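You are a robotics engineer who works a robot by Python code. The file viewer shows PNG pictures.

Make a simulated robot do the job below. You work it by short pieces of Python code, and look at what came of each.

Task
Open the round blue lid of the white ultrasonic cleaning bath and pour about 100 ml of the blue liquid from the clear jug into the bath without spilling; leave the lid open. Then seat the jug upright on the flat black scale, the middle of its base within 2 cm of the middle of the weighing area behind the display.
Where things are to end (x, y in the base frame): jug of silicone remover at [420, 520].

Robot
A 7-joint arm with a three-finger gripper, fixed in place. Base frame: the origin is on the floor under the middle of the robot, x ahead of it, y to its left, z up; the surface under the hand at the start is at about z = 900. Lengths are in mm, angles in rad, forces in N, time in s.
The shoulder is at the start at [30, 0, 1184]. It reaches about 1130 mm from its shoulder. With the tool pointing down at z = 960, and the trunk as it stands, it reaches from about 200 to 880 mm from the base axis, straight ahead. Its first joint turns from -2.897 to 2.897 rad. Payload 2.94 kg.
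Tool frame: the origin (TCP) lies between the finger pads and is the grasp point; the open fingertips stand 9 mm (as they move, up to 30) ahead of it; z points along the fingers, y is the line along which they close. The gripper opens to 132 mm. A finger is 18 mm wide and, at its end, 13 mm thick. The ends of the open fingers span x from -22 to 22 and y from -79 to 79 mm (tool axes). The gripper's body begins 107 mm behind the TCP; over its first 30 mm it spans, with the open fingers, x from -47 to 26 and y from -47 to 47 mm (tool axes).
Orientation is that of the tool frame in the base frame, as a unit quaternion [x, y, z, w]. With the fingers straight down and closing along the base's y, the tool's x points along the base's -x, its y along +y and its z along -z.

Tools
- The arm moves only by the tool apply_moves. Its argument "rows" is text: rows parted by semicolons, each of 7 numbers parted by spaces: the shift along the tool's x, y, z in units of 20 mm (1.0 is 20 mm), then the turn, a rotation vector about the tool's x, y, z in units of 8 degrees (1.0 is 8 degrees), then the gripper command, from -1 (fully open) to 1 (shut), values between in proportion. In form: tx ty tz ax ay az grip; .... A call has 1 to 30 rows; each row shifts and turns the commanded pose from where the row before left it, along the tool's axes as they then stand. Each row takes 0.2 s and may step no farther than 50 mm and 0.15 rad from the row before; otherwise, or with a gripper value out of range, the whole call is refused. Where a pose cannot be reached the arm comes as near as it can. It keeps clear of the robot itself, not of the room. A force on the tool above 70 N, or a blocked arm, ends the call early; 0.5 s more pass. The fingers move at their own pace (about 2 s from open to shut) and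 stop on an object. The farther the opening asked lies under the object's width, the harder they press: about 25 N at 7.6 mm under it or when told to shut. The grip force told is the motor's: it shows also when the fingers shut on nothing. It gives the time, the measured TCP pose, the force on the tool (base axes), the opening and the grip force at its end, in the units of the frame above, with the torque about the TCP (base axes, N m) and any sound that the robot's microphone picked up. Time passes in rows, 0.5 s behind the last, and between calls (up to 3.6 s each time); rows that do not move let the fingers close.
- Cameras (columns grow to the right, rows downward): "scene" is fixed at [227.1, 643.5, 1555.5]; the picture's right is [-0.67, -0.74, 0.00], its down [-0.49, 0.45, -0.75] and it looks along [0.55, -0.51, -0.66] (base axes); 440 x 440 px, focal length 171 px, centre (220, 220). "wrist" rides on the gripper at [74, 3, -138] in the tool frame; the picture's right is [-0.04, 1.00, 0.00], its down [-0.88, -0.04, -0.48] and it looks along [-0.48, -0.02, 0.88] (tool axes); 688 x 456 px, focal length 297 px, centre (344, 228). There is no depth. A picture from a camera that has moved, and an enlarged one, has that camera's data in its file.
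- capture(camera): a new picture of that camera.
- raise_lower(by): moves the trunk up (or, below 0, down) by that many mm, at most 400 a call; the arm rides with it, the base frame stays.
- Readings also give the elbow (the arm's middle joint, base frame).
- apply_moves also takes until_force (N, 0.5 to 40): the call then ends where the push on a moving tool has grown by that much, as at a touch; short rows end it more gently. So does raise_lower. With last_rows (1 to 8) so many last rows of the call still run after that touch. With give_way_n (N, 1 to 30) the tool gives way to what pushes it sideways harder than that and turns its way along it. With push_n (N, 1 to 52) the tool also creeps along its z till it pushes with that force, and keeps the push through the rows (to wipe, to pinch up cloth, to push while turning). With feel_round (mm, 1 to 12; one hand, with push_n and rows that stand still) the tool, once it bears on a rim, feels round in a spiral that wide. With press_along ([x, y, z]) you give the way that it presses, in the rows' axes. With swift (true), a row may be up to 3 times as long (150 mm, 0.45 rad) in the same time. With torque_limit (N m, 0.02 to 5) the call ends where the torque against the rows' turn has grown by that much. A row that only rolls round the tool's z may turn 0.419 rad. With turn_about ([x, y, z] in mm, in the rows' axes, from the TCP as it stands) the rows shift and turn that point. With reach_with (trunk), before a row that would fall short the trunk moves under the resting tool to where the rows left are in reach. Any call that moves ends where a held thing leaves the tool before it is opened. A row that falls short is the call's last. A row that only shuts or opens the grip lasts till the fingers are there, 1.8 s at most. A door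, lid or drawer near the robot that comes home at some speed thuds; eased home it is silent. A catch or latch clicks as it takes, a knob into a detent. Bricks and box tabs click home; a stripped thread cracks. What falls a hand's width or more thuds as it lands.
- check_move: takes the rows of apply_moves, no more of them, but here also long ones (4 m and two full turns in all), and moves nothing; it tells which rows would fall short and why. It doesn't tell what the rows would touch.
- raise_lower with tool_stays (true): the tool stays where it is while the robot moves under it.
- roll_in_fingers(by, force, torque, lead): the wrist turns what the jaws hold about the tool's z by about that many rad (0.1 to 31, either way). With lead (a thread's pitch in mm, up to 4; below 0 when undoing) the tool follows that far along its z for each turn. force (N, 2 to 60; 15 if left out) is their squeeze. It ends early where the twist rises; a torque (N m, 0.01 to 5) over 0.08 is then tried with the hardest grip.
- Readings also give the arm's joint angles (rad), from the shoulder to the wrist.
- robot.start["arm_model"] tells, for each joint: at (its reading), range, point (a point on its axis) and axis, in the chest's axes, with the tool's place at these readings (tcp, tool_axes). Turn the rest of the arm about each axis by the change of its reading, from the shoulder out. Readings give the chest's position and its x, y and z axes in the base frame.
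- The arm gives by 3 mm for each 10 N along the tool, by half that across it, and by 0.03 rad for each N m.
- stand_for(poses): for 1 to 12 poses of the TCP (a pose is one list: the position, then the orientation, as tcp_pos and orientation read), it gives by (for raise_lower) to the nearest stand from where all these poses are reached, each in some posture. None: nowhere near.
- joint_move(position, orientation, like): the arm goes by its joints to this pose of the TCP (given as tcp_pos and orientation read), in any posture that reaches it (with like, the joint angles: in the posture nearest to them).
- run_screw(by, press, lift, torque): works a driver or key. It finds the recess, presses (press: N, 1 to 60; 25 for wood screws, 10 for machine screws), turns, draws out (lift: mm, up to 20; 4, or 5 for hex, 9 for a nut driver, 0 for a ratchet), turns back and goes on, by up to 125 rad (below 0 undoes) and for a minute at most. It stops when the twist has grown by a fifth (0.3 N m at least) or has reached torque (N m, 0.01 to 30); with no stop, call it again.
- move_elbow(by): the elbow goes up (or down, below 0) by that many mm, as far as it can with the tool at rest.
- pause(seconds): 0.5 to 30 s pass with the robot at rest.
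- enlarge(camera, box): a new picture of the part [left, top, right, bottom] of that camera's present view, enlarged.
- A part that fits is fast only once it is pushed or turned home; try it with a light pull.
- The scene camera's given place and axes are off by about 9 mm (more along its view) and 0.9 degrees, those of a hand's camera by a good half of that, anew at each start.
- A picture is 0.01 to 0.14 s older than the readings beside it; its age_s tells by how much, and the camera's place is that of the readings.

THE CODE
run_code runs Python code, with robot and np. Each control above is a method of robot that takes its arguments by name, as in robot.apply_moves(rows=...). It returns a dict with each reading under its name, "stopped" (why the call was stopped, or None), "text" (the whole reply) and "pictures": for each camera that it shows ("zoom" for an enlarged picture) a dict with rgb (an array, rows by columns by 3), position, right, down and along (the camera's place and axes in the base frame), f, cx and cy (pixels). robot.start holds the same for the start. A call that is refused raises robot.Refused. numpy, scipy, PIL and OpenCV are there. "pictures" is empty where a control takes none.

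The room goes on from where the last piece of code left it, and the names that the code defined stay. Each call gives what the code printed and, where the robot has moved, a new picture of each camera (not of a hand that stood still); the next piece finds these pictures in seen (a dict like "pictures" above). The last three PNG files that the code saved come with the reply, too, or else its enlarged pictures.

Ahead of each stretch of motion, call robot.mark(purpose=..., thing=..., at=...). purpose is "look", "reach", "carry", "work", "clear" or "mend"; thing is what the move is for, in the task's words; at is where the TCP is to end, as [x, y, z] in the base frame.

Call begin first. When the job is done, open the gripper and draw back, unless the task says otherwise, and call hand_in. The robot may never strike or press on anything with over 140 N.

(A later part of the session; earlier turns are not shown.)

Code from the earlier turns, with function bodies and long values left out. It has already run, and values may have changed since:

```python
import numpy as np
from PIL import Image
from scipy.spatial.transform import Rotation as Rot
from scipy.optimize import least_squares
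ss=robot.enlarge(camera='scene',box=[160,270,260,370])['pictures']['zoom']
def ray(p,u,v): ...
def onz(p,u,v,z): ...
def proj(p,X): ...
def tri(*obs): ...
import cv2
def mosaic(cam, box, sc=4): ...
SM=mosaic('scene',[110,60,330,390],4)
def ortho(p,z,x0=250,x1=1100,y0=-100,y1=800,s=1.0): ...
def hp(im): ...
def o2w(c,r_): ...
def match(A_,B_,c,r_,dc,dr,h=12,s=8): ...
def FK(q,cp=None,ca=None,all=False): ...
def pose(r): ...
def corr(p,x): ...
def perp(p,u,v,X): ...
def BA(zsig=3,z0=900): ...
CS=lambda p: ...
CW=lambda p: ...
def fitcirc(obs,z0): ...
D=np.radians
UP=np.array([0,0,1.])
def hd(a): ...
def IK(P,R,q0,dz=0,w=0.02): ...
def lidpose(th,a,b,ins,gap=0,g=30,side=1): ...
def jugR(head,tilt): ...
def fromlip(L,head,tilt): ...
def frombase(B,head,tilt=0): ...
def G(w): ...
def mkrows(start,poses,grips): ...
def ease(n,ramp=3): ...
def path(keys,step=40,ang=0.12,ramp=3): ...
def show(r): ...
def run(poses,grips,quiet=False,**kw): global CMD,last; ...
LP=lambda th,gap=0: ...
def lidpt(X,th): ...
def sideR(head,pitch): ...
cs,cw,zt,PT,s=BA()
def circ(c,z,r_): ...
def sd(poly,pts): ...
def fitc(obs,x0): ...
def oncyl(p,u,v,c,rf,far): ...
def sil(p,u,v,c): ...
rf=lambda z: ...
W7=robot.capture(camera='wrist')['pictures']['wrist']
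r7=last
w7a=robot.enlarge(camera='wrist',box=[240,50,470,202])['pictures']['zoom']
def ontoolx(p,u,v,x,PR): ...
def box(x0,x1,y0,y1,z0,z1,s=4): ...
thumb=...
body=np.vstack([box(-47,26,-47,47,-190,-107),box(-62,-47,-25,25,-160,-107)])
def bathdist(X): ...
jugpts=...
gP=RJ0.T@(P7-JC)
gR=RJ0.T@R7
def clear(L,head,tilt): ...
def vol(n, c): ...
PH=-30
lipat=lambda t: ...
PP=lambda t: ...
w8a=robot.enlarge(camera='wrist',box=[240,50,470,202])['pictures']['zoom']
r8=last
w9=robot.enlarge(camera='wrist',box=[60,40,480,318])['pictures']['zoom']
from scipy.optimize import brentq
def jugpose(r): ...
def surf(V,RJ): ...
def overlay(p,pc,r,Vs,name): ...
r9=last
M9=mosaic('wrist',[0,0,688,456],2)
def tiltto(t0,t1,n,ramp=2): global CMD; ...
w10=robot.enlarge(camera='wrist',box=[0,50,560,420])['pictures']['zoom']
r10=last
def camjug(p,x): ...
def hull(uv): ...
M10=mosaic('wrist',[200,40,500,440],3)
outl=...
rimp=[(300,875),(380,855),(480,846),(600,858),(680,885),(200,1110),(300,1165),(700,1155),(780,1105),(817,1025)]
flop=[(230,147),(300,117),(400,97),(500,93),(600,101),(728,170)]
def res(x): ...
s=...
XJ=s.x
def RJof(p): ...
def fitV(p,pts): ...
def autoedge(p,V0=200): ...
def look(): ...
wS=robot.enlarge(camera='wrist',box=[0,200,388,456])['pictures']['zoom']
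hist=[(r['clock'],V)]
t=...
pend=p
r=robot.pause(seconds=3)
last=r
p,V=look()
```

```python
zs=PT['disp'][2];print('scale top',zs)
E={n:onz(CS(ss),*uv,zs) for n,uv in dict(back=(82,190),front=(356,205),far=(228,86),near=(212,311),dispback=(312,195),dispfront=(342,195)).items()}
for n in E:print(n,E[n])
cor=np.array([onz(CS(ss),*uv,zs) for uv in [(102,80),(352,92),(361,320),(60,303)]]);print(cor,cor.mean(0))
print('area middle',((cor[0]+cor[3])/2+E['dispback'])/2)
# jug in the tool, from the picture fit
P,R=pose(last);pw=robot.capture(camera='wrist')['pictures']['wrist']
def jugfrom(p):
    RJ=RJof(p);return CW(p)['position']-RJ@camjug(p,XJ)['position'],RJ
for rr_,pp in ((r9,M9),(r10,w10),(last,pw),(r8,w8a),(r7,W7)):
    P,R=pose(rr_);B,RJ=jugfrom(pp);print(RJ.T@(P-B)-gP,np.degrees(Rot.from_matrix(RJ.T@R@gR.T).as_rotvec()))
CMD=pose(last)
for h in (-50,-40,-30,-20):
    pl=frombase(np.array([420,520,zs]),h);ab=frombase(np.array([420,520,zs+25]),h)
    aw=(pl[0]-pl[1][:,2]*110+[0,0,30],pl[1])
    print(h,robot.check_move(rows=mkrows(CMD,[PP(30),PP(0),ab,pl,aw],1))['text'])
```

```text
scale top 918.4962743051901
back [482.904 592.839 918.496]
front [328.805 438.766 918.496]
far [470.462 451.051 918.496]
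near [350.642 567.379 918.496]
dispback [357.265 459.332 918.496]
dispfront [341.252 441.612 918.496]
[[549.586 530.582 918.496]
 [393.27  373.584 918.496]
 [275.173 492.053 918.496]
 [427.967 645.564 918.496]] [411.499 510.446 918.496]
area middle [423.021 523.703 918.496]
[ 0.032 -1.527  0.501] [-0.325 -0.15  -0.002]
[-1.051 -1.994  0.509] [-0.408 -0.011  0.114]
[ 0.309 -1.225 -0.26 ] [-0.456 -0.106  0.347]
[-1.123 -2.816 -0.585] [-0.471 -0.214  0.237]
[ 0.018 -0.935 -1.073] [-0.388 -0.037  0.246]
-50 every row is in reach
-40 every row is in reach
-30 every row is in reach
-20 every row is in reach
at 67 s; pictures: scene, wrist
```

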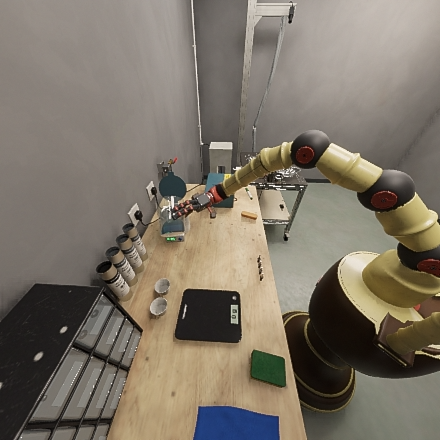

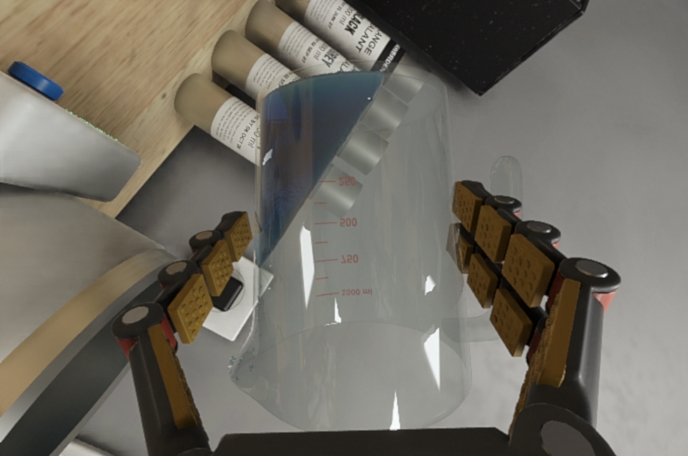

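```python
gP=gP+[-0.3,-1.6,0];gR=Rot.from_rotvec(D([-0.3,-0.1,0])).as_matrix()@gR
TB=np.array([421.,521,zs]);pl=frombase(TB,PH)
robot.mark(purpose='carry',thing='clear jug',at=pl[0].round().tolist())
CMD=pose(last)
ps=path([CMD,PP(42),PP(30),PP(20),PP(10),PP(0)],step=26,ang=0.10,ramp=3)
print(len(ps),[round(min(bathdist(X@R.T+P) for X in (thumb,body,(jugpts-gP)@gR))) for P,R in ps])
r=run(ps,1)
w11=robot.enlarge(camera='wrist',box=[240,50,470,202])['pictures']['zoom']
s11=robot.enlarge(camera='scene',box=[140,180,220,260])['pictures']['zoom']
```

```text
13 [11, 12, 14, 16, 17, 19, 21, 23, 26, 26, 23, 23, 23]
clock: 70.2
tcp_pos: [727.2, 430.5, 1055.4]
orientation: [-0.486, 0.693, 0.305, 0.436]
force: [-0.2, 0.2, -4.0]
ft_torque: [-0.02, -0.01, 0.02]
grip_width: 115.8
finger_force: 23.8
joint angles: [-0.318, 0.62, 0.33, 1.47, -1.379, -0.805, 0.796]
elbow: [349.2, 103.4, 1459.7]
joints allow a turn about the tool's z of: [2.094, -4.363]
trunk travel left (down, up): [-244.0, 296.0]
chest position: [7.4, 4.1, 1179.6]
chest axes: [[1.0, 0.0, -0.006], [0.0, 1.0, -0.0033], [0.006, 0.0033, 1.0]]
err [-1.577  0.475  0.   ] [-0.169  0.13  -0.062]
at 70 s; pictures: scene, wrist, 140_zoom.png, 141_zoom.png
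```

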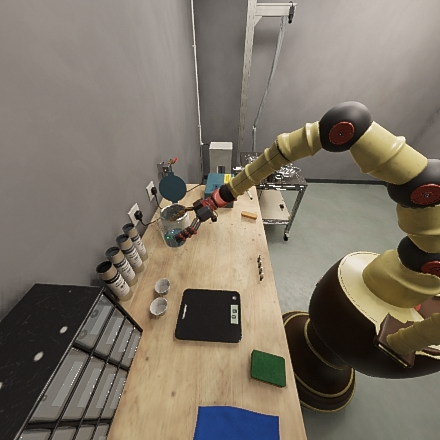

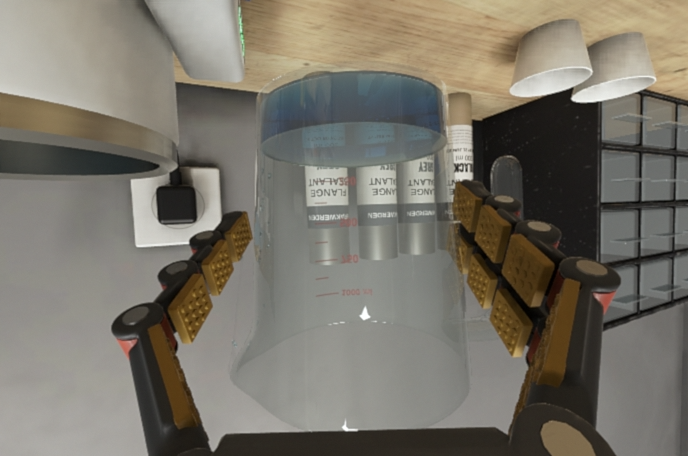

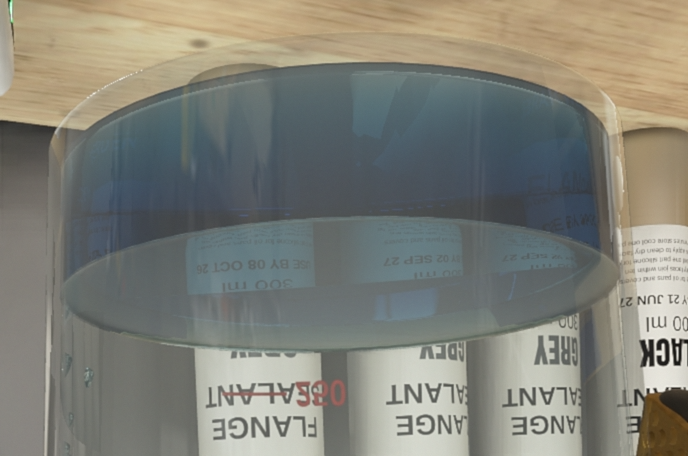

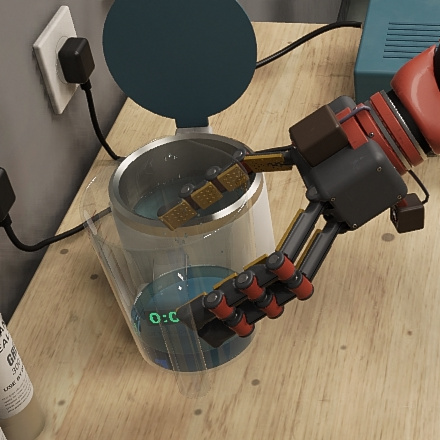

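```python
def upV(p,near,far):
    q=camjug(p,XJ);rf=lambda h:48.1+(h-4)*0.0655
    X=np.array([oncyl(q,*uv,np.zeros(2),rf,0) for uv in near]+[oncyl(q,*uv,np.zeros(2),rf,1) for uv in far])
    co=np.linalg.lstsq(np.c_[X[:,:2],np.ones(len(X))],X[:,2],rcond=None)[0];h=co[2];r_=rf(h)
    V=np.pi*(h-4)/3*(48.1**2+48.1*r_+r_**2)/1000;print(X[:,2].round(1),h,V);return V
Va=upV(w7a,[(130,338),(250,326),(400,322),(550,331)],[(150,392),(300,396),(450,391),(560,378)])
Vb=upV(w11,[(130,247),(250,222),(400,216),(550,234)],[(150,339),(300,350),(450,339),(560,312)])
print('poured',Va-Vb)
if abs(Va-Vb-100)<10:
    CMD=pose(last)
    ps=path([CMD,frombase(np.array([500,500,975.]),PH),frombase(TB+[0,0,14],PH)],step=30,ramp=4)
    r=run(ps,1)
    s12=robot.enlarge(camera='scene',box=[160,250,270,360])['pictures']['zoom']
    s13=robot.enlarge(camera='scene',box=[135,170,225,260])['pictures']['zoom']
    overlay(s12,CS(s12),last,[158],'o2.png');Image.fromarray(s13['rgb']).save('a.png')
```

```text
[36.8 37.4 37.9 38.5 37.  37.2 38.1 38.5] 37.62728923977442 255.7804227125915
[24.  23.7 24.  24.8 25.6 26.3 26.2 25.2] 25.079354872364462 157.6536450359188
poured 98.1267776766727
clock: 73.8
tcp_pos: [423.0, 512.3, 1001.1]
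orientation: [-0.488, 0.692, 0.305, 0.435]
force: [0.5, -0.5, -3.8]
ft_torque: [-0.02, -0.04, -0.02]
grip_width: 115.8
finger_force: 24.0
joint angles: [-0.742, 0.248, 0.651, 1.948, -0.578, -0.873, 0.173]
elbow: [218.0, 174.0, 1504.4]
joints allow a turn about the tool's z of: [2.793, -3.316]
trunk travel left (down, up): [-244.0, 296.0]
chest position: [4.5, 5.7, 1179.0]
chest axes: [[1.0, 0.0, -0.0035], [0.0, 1.0, -0.004], [0.0035, 0.004, 1.0]]
err [ 2.416  0.711 -2.796] [-0.29   0.089  0.188]
lip [ 485.449  486.582 1073.734] tilt 0.30308636536076067
at 74 s; pictures: scene, wrist, o2.png, a.png
```

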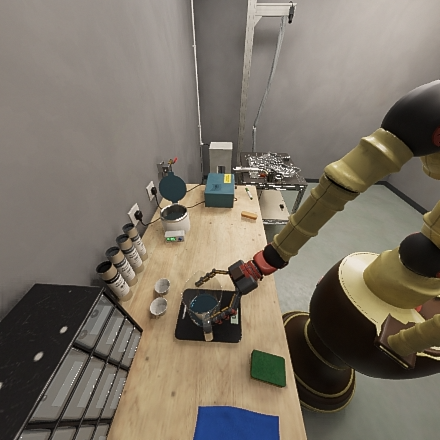

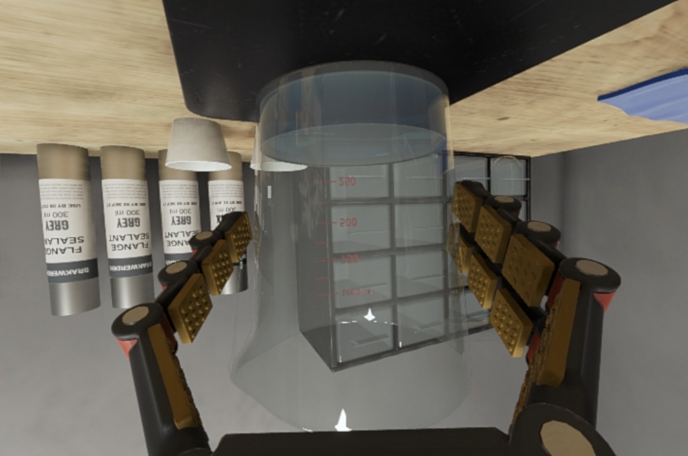

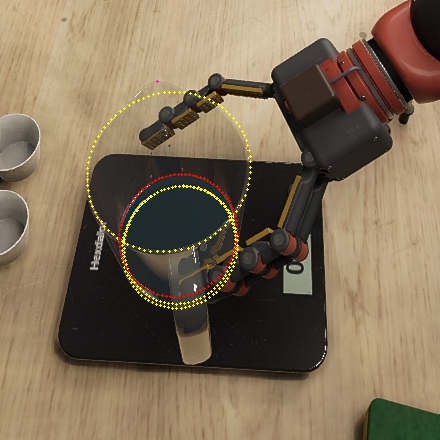

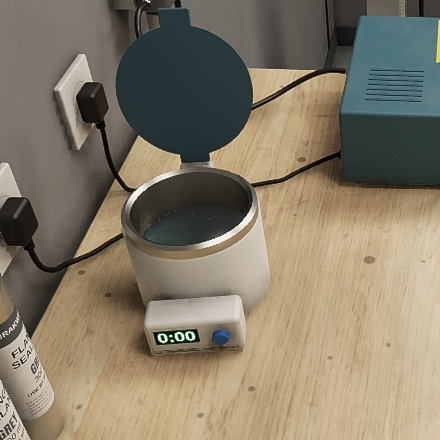

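```python
CMD=pose(last);P,R=CMD
ps=[(P+[-min(i,4)*0.3,0,-2*i],R) for i in range(1,11)]
r=run(ps,1,until_force=3)
print(jugpose(r)[0])
z=robot.enlarge(camera='scene',box=[160,250,270,360])
```

```text
clock: 76.1
tcp_pos: [421.0, 510.5, 989.4]
orientation: [-0.487, 0.691, 0.306, 0.439]
force: [0.2, 0.3, -3.1]
ft_torque: [0.0, -0.01, 0.0]
grip_width: 115.8
finger_force: 24.5
joint angles: [-0.742, 0.269, 0.67, 1.936, -0.564, -0.901, 0.15]
elbow: [224.5, 177.9, 1494.0]
joints allow a turn about the tool's z of: [2.793, -3.491]
trunk travel left (down, up): [-244.0, 296.0]
chest position: [4.5, 5.5, 1179.0]
chest axes: [[1.0, 0.0, -0.0035], [0.0, 1.0, -0.0039], [0.0035, 0.0039, 1.0]]
stopped in row 9: the force on the tool changed by as much as was asked; the commanded pose now lies on the row's line, as far along as the tool got
err [-0.8 -1.8  8.3] [ 0.388 -0.276 -0.113]
[421.637 520.033 918.018]
at 76 s; pictures: scene, wrist, 148_zoom.png
```

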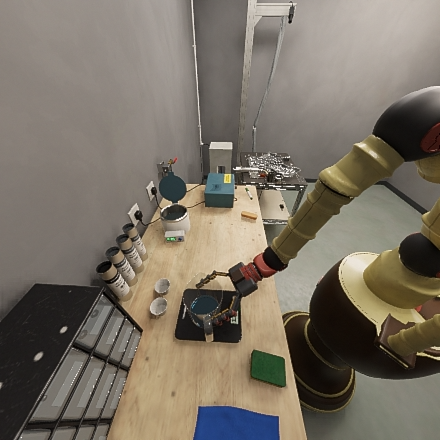

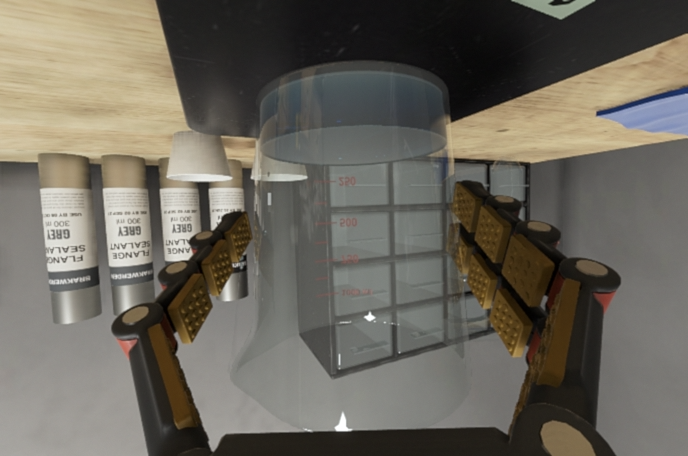

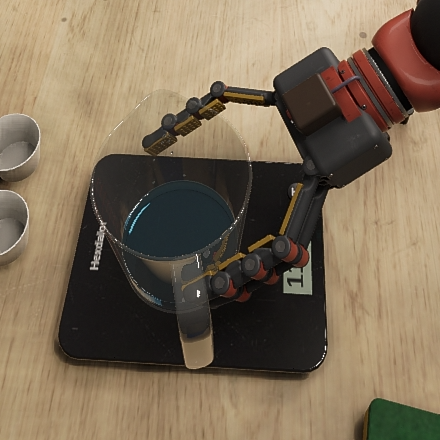

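```python
CMD=pose(last);P,R=CMD;f=hd(PH+100)
end=(P-f*120+[0,0,85],R)
robot.mark(purpose='clear',thing='clear jug',at=end[0].round().tolist())
dn=(P-[0,0,0.7],R)
r=run([dn,dn,dn],-1)
if r['grip_width']>129:
    CMD=pose(last)
    ps=path([CMD,(P-f*45+[0,0,6],R),end],step=25,ramp=3)
    print(robot.check_move(rows=mkrows(CMD,ps,-1))['text'])
    r=run(ps,-1)
s14=robot.enlarge(camera='scene',box=[160,250,270,360])['pictures']['zoom']
w14=robot.enlarge(camera='wrist',box=[190,0,500,260])['pictures']['zoom']
s15=robot.enlarge(camera='scene',box=[135,170,225,260])['pictures']['zoom']
```

```text
clock: 77.5
tcp_pos: [421.0, 512.8, 989.1]
orientation: [-0.487, 0.69, 0.307, 0.438]
force: [-0.3, -0.3, 0.4]
mean force: [0.05, 0.11, 0.27]
ft_torque: [0.03, 0.01, -0.05]
grip_width: 131.4
finger_force: 0.1
joint angles: [-0.744, 0.271, 0.67, 1.934, -0.562, -0.899, 0.15]
elbow: [225.4, 178.8, 1496.9]
joints allow a turn about the tool's z of: [2.793, -3.491]
trunk travel left (down, up): [-244.0, 296.0]
chest position: [4.3, 5.2, 1179.0]
chest axes: [[1.0, 0.0, -0.0033], [0.0, 1.0, -0.0037], [0.0033, 0.0037, 1.0]]
err [0.  2.3 0.4] [0.058 0.085 0.141]
every row is in reach
clock: 80.4
tcp_pos: [378.7, 395.8, 1073.3]
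orientation: [-0.487, 0.69, 0.307, 0.438]
force: [0.0, 0.4, -0.8]
ft_torque: [0.0, 0.01, 0.01]
grip_width: 131.4
finger_force: 0.0
joint angles: [-0.56, -0.045, 0.611, 2.262, -0.794, -0.895, 0.239]
elbow: [154.0, 77.3, 1570.4]
joints allow a turn about the tool's z of: [2.793, -3.84]
trunk travel left (down, up): [-244.0, 296.0]
chest position: [2.6, 2.5, 1179.4]
chest axes: [[1.0, 0.0, -0.0025], [0.0, 1.0, -0.0025], [0.0025, 0.0025, 1.0]]
err [-1.258 -1.937 -1.1  ] [0.058 0.085 0.141]
at 80 s; pictures: scene, wrist, 153_zoom.png, 154_zoom.png, 155_zoom.png
```

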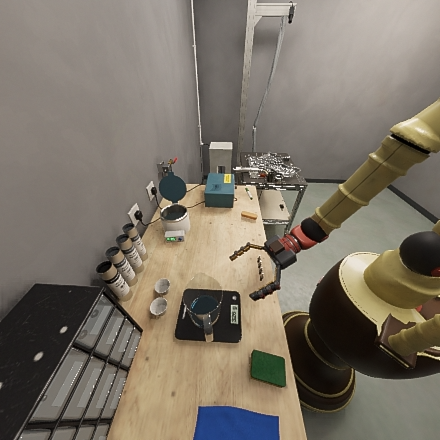

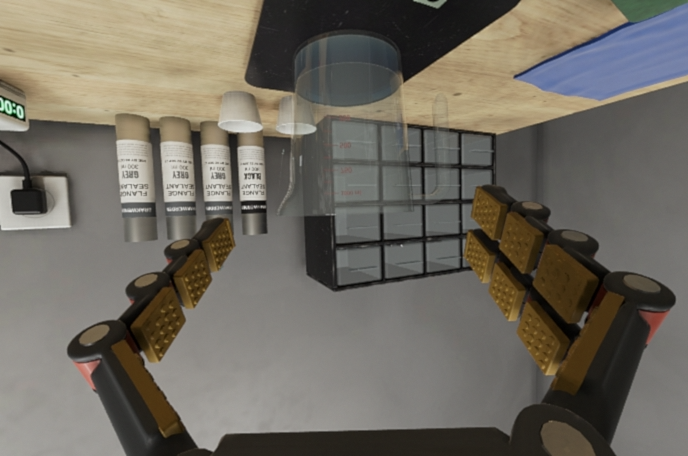

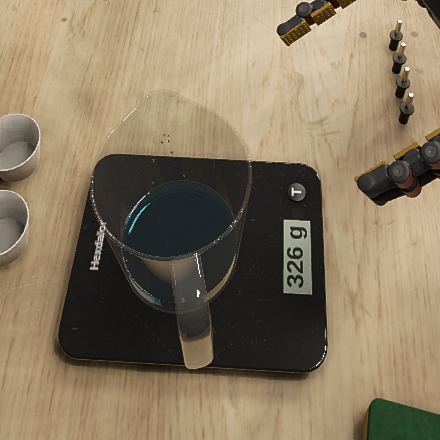

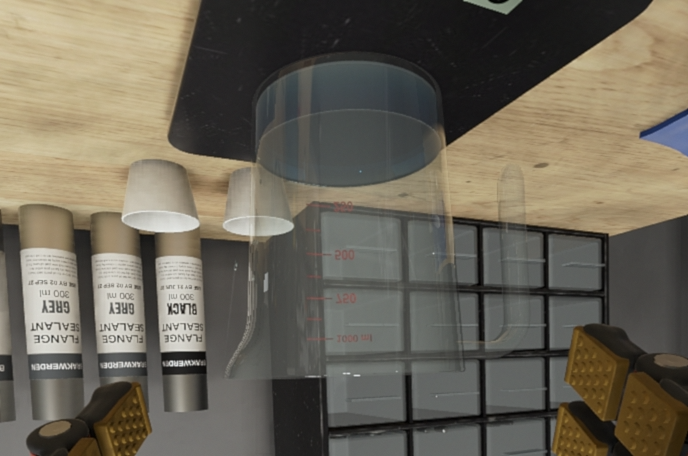

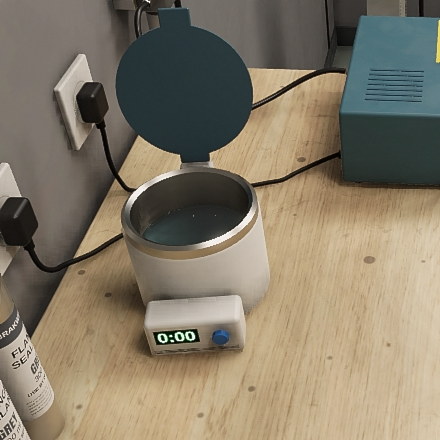

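```python
x,e=fitc([(CS(s14),[(121,238),(178,180),(236,238),(138,197),(218,196)]),(CW(w14),[(256,152),(350,110),(444,143),(350,187),(290,122),(410,176)])],[421,521,943,49.5])
print(x,e,'off target',np.linalg.norm(x[:2]-[420,520]),'level',x[2]-918.2)
SE=mosaic('scene',[110,170,330,390],4);Image.fromarray(np.hstack([SM['rgb'][440:],SE['rgb']])).save('end.png')
```

```text
[421.829 523.995 945.184  50.414] 2.00501051508046 off target 4.394059291382341 level 26.983651329386475
at 80 s; pictures: end.png
```

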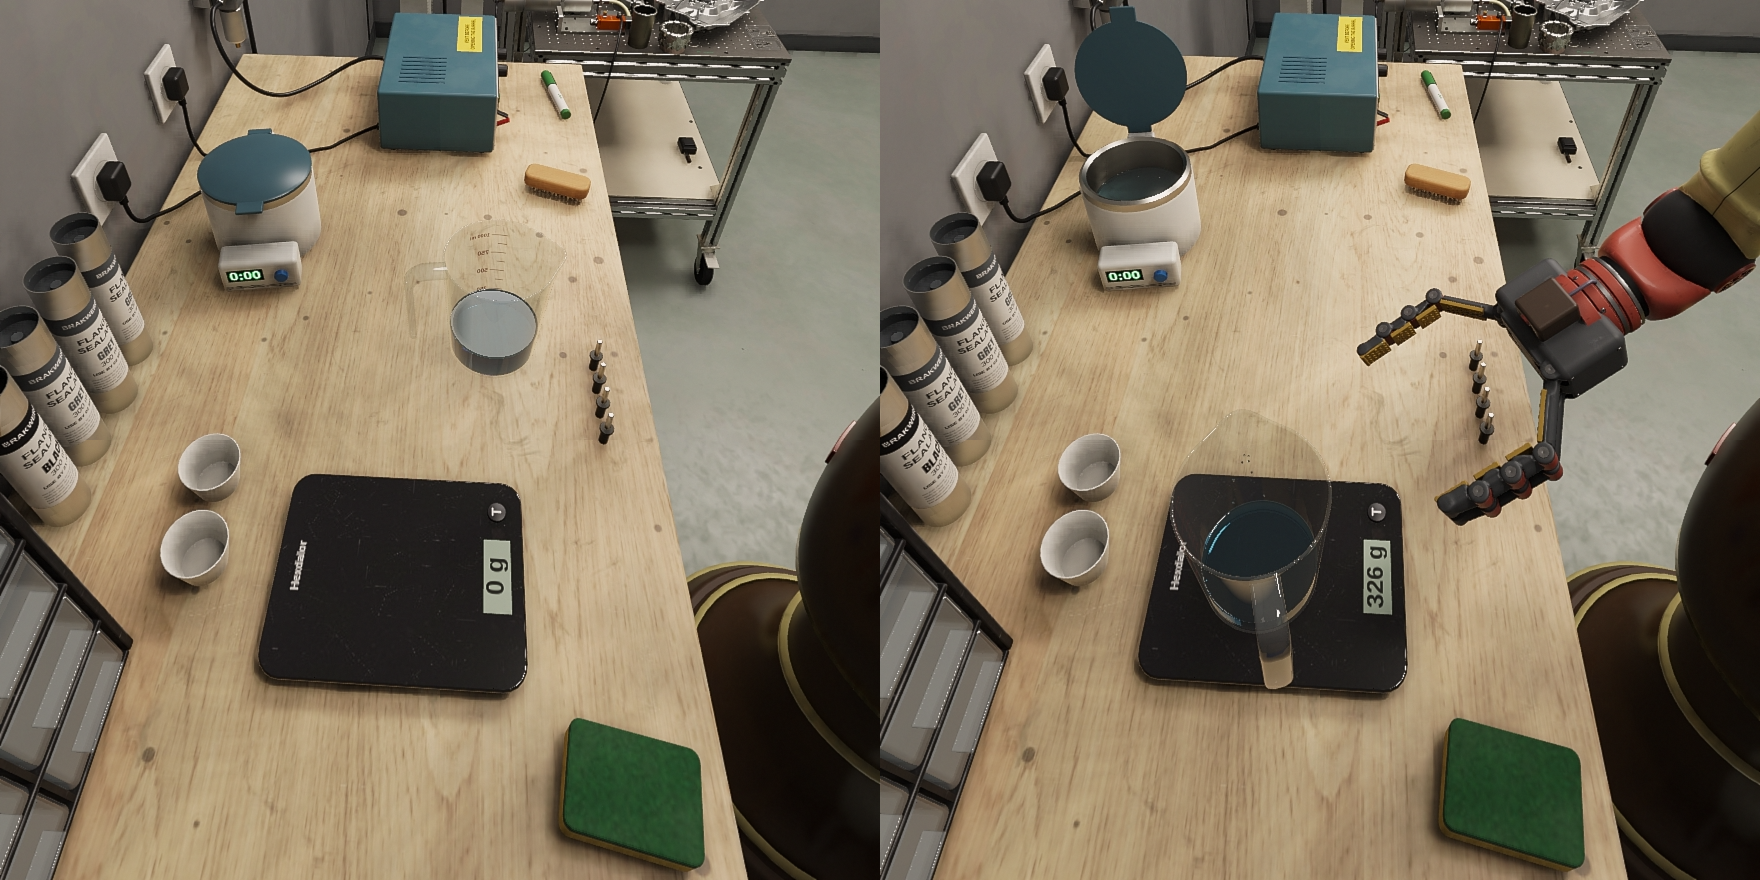

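Request:
hand_in()

```text
Handed in.
```

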